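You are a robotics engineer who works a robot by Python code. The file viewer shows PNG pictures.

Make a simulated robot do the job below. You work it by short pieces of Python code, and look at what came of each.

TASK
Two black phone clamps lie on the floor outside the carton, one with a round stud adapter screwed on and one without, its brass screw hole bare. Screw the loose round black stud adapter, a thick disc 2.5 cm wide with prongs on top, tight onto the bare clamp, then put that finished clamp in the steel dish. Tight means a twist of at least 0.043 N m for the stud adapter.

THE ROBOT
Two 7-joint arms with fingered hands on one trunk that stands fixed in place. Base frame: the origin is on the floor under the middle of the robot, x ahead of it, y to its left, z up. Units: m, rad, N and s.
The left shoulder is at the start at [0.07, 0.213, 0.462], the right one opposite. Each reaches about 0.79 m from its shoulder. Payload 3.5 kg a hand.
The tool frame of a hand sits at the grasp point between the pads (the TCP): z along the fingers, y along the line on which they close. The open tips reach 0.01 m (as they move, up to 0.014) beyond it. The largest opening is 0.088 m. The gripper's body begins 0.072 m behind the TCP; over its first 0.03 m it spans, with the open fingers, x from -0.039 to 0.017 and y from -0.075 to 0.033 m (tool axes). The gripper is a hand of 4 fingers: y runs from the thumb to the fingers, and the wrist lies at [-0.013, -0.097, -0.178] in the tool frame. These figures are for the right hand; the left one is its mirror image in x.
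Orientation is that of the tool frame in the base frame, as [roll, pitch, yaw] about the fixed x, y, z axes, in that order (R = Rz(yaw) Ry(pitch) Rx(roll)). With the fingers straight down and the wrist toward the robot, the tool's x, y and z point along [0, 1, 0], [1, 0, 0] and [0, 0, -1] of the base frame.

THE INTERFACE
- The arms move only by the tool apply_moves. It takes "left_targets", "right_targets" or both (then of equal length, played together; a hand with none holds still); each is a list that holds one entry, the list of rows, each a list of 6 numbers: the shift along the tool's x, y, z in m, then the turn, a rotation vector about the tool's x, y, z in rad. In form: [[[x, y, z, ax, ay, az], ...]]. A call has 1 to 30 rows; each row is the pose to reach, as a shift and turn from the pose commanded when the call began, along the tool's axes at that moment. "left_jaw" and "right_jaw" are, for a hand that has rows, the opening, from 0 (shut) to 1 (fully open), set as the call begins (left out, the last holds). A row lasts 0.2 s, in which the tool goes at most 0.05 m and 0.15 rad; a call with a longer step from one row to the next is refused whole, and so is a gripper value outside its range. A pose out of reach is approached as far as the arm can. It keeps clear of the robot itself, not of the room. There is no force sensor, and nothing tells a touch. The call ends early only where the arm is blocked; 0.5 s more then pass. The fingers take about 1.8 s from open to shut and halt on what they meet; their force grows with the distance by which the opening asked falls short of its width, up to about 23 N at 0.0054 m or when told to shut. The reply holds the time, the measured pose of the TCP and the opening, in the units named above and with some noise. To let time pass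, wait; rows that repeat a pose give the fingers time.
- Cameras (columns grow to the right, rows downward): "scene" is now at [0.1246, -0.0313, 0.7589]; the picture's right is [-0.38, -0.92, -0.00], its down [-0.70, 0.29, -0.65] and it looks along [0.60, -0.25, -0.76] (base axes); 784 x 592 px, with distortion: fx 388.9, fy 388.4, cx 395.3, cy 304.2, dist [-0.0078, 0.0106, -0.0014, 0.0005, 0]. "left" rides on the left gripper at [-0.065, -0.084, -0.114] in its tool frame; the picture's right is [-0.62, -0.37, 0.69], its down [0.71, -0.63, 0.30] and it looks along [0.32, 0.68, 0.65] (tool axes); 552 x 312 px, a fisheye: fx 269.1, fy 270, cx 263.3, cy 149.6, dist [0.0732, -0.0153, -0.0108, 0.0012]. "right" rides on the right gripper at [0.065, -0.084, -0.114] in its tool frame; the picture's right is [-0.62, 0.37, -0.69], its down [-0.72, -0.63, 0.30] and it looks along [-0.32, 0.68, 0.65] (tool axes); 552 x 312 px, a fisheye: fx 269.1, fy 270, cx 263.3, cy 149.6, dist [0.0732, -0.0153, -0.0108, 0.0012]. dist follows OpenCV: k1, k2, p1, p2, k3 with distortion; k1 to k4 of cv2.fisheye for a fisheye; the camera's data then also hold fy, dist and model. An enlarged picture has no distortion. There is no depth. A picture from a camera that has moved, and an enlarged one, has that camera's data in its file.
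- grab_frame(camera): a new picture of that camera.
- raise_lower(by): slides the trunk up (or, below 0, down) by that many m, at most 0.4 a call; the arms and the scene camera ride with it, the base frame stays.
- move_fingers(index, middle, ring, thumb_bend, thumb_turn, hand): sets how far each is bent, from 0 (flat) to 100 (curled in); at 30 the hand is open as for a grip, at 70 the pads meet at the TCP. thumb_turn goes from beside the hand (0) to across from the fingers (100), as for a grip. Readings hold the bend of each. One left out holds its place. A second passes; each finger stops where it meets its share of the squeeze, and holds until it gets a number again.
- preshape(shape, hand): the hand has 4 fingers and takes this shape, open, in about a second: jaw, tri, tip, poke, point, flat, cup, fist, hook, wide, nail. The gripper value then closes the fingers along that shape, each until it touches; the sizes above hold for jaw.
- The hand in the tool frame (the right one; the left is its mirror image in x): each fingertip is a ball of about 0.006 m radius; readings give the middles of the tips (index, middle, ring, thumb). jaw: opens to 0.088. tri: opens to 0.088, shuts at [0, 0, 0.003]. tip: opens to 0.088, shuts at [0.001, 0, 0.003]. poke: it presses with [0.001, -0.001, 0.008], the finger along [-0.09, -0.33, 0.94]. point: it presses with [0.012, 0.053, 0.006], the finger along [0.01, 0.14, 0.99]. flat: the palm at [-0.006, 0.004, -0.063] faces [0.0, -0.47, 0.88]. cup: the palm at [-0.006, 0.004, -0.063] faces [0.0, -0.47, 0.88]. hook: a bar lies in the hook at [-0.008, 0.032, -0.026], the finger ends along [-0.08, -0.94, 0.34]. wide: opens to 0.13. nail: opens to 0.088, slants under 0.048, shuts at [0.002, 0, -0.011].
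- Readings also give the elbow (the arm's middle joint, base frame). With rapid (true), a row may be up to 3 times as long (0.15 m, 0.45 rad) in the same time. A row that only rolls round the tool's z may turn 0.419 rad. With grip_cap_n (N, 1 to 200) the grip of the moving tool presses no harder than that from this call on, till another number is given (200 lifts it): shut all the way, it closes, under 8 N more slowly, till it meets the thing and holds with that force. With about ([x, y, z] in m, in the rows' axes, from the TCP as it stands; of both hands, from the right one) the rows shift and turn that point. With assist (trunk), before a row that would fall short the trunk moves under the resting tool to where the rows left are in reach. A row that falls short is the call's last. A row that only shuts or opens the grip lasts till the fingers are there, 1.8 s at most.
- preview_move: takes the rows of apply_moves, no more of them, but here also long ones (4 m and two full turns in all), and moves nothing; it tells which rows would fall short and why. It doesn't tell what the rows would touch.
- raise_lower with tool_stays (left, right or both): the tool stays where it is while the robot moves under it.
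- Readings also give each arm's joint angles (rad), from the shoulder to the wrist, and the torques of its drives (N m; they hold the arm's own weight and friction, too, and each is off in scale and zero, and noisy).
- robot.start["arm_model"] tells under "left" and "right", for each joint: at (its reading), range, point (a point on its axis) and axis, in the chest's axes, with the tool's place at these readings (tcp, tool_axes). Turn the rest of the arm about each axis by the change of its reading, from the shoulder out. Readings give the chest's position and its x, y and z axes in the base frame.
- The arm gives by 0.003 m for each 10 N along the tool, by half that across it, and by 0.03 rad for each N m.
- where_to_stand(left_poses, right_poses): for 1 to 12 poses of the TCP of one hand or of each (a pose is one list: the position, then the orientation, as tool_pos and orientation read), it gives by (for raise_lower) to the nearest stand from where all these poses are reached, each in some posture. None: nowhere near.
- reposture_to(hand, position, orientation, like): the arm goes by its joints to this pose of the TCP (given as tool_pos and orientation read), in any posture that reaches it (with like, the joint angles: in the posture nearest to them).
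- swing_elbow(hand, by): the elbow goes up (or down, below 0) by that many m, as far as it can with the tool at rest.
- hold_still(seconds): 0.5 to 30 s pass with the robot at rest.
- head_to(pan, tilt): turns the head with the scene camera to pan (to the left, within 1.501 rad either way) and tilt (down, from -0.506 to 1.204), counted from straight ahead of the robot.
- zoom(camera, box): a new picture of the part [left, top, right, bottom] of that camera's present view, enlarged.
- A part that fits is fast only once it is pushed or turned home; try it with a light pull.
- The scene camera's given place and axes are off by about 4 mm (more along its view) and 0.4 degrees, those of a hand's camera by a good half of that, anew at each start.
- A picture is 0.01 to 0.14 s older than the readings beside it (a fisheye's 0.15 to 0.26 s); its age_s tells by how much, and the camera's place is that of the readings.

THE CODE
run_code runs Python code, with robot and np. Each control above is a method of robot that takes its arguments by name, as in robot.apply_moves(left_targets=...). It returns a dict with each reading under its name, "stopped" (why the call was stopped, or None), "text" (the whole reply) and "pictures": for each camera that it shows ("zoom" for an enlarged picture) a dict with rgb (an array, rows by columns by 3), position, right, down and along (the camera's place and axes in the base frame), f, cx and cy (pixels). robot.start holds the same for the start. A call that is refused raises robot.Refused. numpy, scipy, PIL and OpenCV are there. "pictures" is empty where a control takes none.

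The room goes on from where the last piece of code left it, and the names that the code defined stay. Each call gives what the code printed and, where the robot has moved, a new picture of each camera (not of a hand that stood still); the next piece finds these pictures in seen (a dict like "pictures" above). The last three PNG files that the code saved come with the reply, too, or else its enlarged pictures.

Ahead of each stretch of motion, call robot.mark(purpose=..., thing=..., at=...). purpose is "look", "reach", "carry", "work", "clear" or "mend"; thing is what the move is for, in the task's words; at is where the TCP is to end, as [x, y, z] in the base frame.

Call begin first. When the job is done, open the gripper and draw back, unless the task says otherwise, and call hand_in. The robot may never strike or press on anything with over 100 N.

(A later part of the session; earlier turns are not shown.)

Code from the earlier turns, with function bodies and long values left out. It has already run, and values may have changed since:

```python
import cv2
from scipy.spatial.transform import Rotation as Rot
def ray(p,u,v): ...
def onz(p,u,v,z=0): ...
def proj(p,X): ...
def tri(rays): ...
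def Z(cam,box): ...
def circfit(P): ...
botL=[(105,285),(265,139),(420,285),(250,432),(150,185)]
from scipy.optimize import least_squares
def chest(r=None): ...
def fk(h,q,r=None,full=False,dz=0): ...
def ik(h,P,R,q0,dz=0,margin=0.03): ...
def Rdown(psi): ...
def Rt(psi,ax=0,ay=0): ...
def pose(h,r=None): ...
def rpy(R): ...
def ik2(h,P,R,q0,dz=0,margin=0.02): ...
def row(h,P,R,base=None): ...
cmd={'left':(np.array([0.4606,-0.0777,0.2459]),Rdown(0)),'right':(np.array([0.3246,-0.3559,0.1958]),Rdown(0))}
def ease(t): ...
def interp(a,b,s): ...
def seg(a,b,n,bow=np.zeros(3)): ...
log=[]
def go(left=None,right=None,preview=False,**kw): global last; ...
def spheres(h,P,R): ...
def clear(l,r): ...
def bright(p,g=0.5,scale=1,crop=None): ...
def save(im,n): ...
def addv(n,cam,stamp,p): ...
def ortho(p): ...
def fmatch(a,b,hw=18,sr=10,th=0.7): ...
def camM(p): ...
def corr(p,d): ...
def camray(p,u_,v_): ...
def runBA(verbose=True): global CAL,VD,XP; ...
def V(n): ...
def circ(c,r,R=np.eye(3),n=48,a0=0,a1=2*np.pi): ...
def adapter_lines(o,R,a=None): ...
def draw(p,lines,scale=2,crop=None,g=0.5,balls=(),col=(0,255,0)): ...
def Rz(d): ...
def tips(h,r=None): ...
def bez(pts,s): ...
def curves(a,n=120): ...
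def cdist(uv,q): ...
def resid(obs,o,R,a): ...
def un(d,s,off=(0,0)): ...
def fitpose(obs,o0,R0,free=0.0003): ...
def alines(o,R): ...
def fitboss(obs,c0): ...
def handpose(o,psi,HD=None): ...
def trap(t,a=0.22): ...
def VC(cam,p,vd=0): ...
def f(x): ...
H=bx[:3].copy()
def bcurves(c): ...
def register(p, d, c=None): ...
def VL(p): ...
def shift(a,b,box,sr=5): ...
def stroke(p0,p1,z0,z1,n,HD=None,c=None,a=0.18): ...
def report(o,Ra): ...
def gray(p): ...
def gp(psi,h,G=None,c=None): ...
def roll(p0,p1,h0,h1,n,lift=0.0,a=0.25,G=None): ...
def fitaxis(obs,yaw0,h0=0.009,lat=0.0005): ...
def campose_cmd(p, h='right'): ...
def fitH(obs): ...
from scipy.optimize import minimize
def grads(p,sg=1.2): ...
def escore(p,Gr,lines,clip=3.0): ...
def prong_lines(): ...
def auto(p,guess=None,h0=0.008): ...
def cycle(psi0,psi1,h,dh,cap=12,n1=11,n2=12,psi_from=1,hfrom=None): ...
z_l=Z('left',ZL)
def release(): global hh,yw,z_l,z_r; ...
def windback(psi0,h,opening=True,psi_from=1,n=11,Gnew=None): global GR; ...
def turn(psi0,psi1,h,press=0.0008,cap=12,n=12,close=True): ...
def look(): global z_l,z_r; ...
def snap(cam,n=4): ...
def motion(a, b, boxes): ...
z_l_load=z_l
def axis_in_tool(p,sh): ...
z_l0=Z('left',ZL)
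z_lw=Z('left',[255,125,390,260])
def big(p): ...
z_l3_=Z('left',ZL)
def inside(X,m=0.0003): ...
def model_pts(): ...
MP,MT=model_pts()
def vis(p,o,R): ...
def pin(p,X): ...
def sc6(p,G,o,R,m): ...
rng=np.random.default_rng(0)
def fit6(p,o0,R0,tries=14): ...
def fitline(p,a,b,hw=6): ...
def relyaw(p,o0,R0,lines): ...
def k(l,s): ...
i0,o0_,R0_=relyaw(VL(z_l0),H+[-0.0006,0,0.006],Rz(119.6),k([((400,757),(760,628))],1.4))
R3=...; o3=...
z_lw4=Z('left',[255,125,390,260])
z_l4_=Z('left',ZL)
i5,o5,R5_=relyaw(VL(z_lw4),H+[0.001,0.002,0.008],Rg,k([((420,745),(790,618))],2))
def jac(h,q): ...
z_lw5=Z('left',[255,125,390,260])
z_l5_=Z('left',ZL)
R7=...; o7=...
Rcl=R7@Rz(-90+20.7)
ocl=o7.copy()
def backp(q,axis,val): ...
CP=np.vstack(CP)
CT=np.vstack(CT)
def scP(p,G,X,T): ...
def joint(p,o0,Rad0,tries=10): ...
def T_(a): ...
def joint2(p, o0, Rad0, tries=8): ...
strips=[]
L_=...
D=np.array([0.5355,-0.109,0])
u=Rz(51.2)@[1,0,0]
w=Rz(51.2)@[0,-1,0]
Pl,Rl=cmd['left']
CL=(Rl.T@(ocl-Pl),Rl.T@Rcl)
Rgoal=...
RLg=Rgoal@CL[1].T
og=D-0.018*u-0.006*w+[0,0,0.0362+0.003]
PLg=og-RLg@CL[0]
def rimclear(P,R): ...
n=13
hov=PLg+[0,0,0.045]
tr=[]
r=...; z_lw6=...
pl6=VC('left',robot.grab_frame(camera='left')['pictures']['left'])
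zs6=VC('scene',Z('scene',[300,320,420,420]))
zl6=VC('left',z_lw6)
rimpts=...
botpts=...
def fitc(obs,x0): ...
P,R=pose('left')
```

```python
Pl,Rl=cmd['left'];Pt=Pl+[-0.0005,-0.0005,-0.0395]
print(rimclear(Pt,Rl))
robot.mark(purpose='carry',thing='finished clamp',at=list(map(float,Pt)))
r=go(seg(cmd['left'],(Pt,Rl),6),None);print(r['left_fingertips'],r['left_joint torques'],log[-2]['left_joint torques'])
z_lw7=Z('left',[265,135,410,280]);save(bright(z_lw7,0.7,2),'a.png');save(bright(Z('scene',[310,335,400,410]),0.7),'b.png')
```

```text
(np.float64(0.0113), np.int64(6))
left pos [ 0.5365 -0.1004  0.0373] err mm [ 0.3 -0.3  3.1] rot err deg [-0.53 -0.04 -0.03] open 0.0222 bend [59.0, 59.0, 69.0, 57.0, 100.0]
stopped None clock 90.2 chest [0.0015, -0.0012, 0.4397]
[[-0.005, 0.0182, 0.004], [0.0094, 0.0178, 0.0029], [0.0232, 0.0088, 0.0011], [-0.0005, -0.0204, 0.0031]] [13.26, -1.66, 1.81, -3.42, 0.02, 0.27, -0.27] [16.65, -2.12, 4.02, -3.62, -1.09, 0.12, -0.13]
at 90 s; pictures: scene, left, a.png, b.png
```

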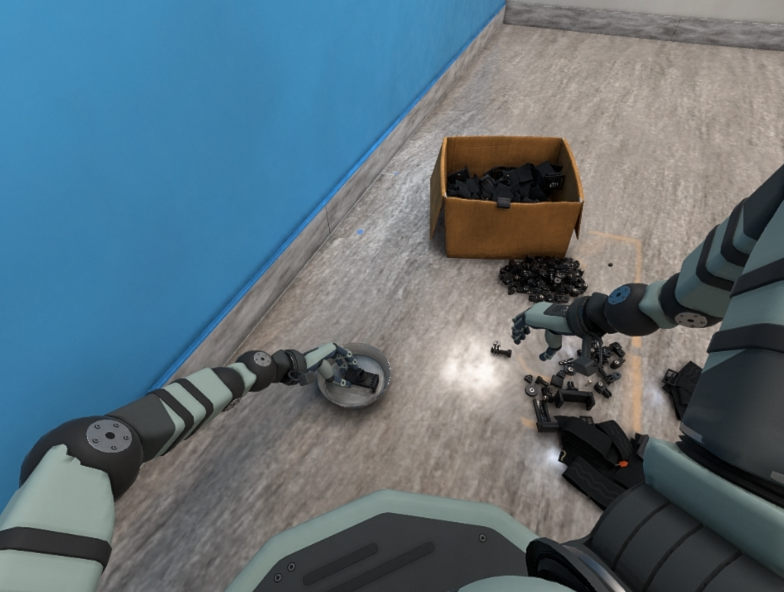

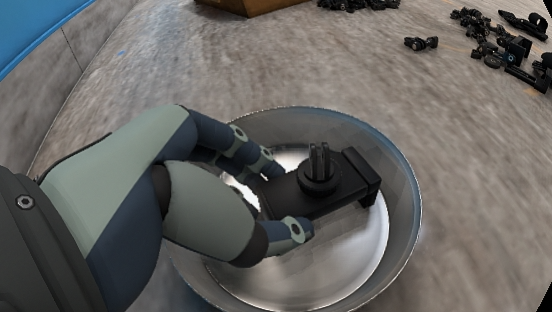

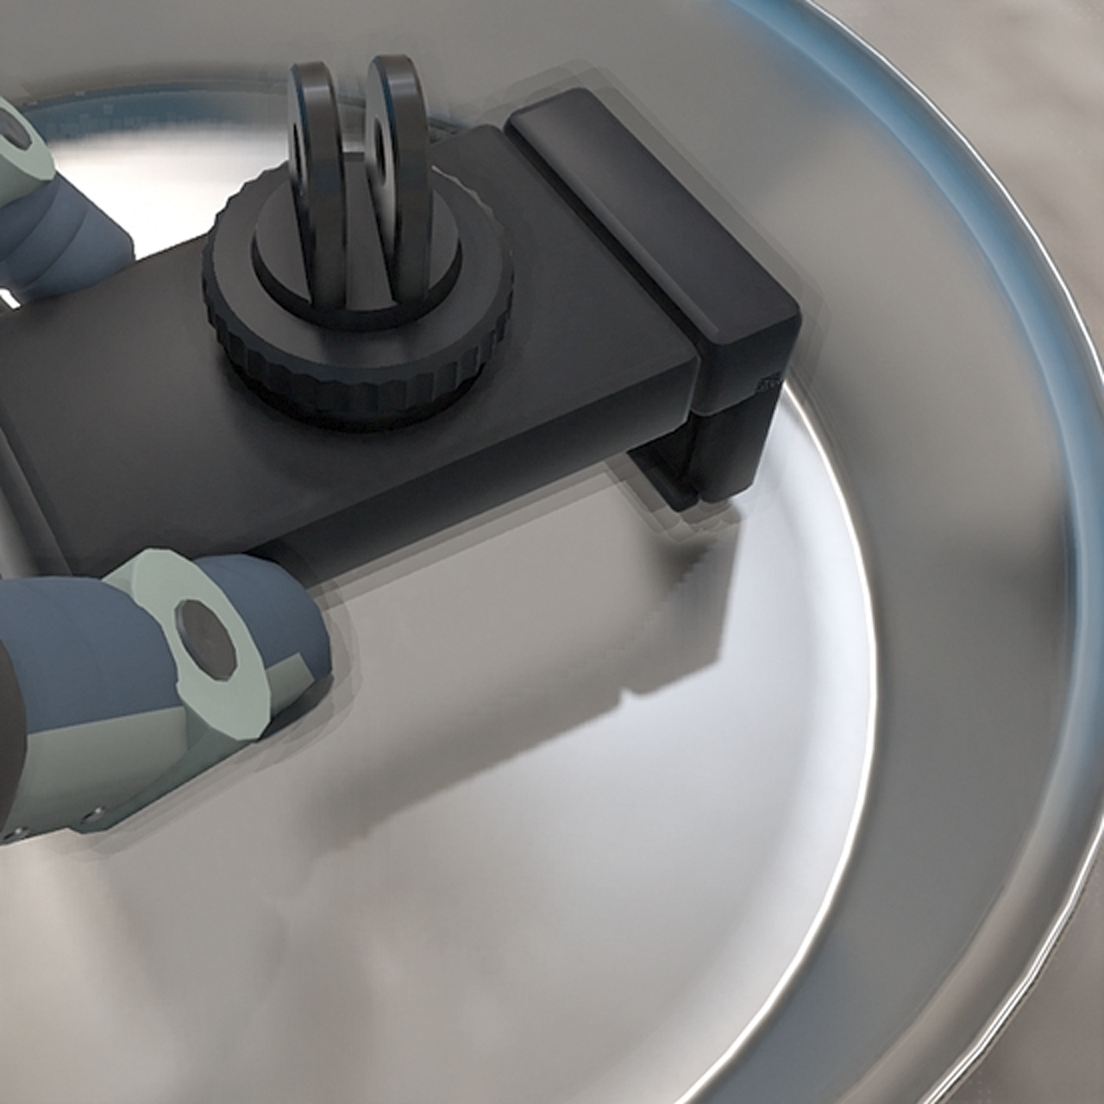

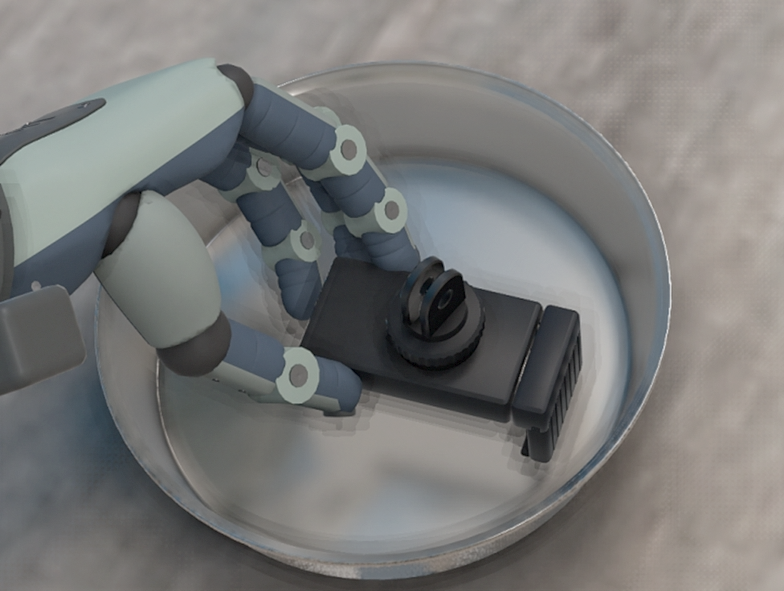

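```python
Pl,Rl=cmd['left'];P1=Pl+[0,0,0.002];Pend=np.array([0.50,-0.02,0.17]);n=10
tr=[(P1,Rl)]*3
for i in range(1,n+1):
    s=ease(i/n);tr.append((bez([P1,P1+0.012*u+[0,0,0.045],P1+0.03*u+[0,0,0.10],Pend],s),Rl))
print([rimclear(*t)[0] for t in tr])
r=go(tr,None,preview=True)
if 'every row is in reach' in r['text']:
    robot.mark(purpose='clear',thing='finished clamp',at=list(map(float,Pend)))
    r=go(tr,None,left_jaw=0.52)
    zs=Z('scene',[310,335,400,410]);save(bright(zs,0.7),'b.png')
    pl=robot.grab_frame(camera='left')['pictures']['left'];c=proj(pl,og+[0,0,0.005])[0];print(c)
    x0=int(np.clip(c[0]-40,0,470));y0=int(np.clip(c[1]-40,0,230));zfin=Z('left',[x0,y0,x0+80,y0+80]);save(bright(zfin,0.6,1.4),'a.png')
```

```text
[np.float64(0.013), np.float64(0.013), np.float64(0.013), np.float64(0.0155), np.float64(0.0178), np.float64(0.0265), np.float64(0.0376), np.float64(0.052), np.float64(0.0693), np.float64(0.085), np.float64(0.0974), np.float64(0.1058), np.float64(0.1088)]
every row is in reach
left fingertips at the last pose, as now bent (base frame): [[0.51, -0.036, 0.17], [0.517, -0.027, 0.162], [0.517, -0.011, 0.155], [0.481, -0.009, 0.168]]
left pos [ 0.4993 -0.0198  0.1684] err mm [-0.7  0.2 -1.6] rot err deg [-0.34  0.2  -0.  ] open 0.046 bend [49.0, 49.0, 49.0, 49.0, 100.0]
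stopped None clock 93.2 chest [0.0018, -0.0011, 0.4404]
[314.8792 189.0555]
at 93 s; pictures: scene, left, b.png, a.png
```

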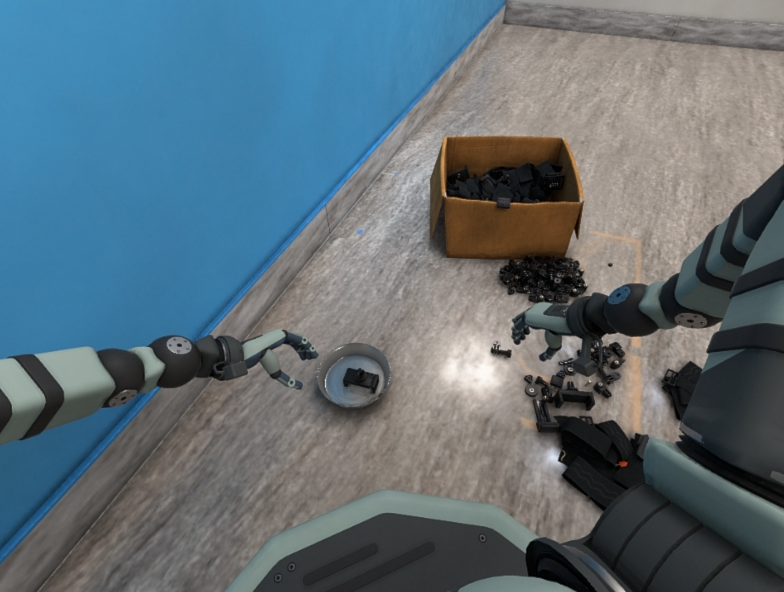

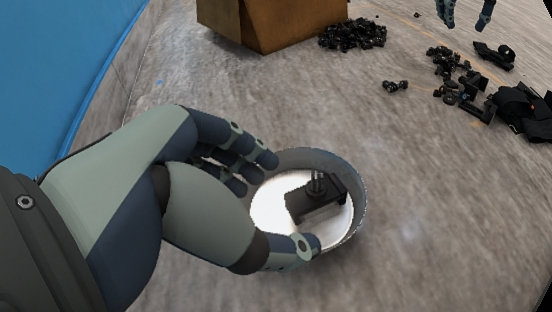

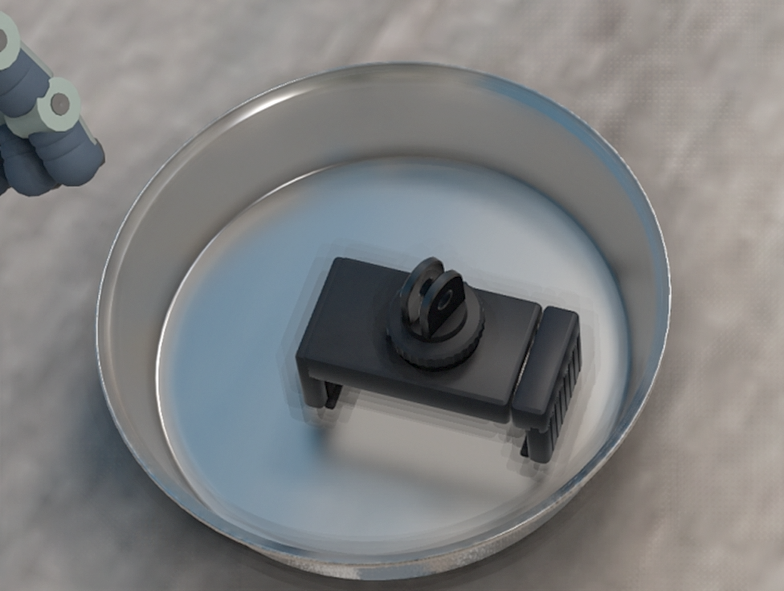

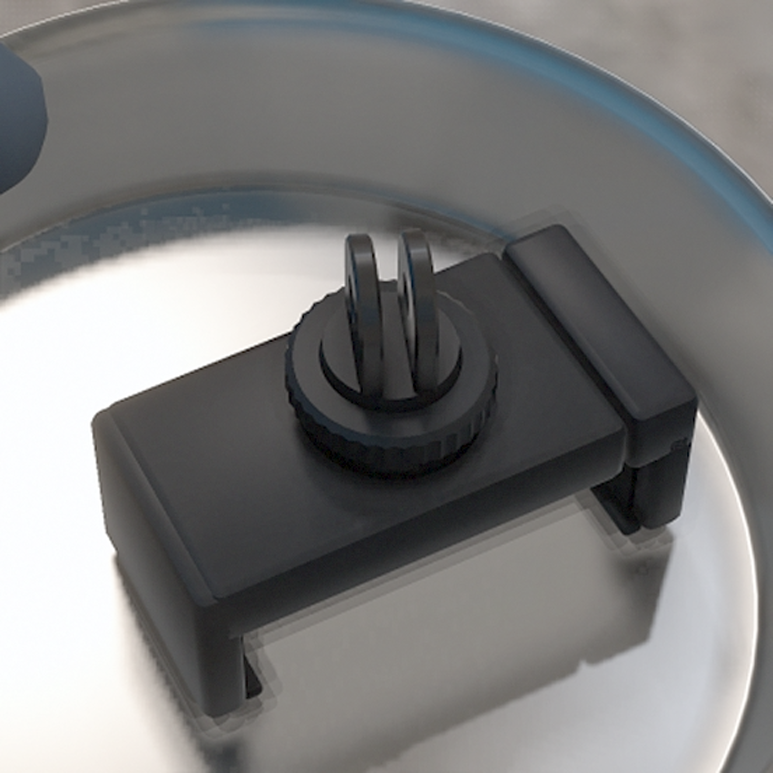

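Request:
hand_in()

```text
Handed in.
```

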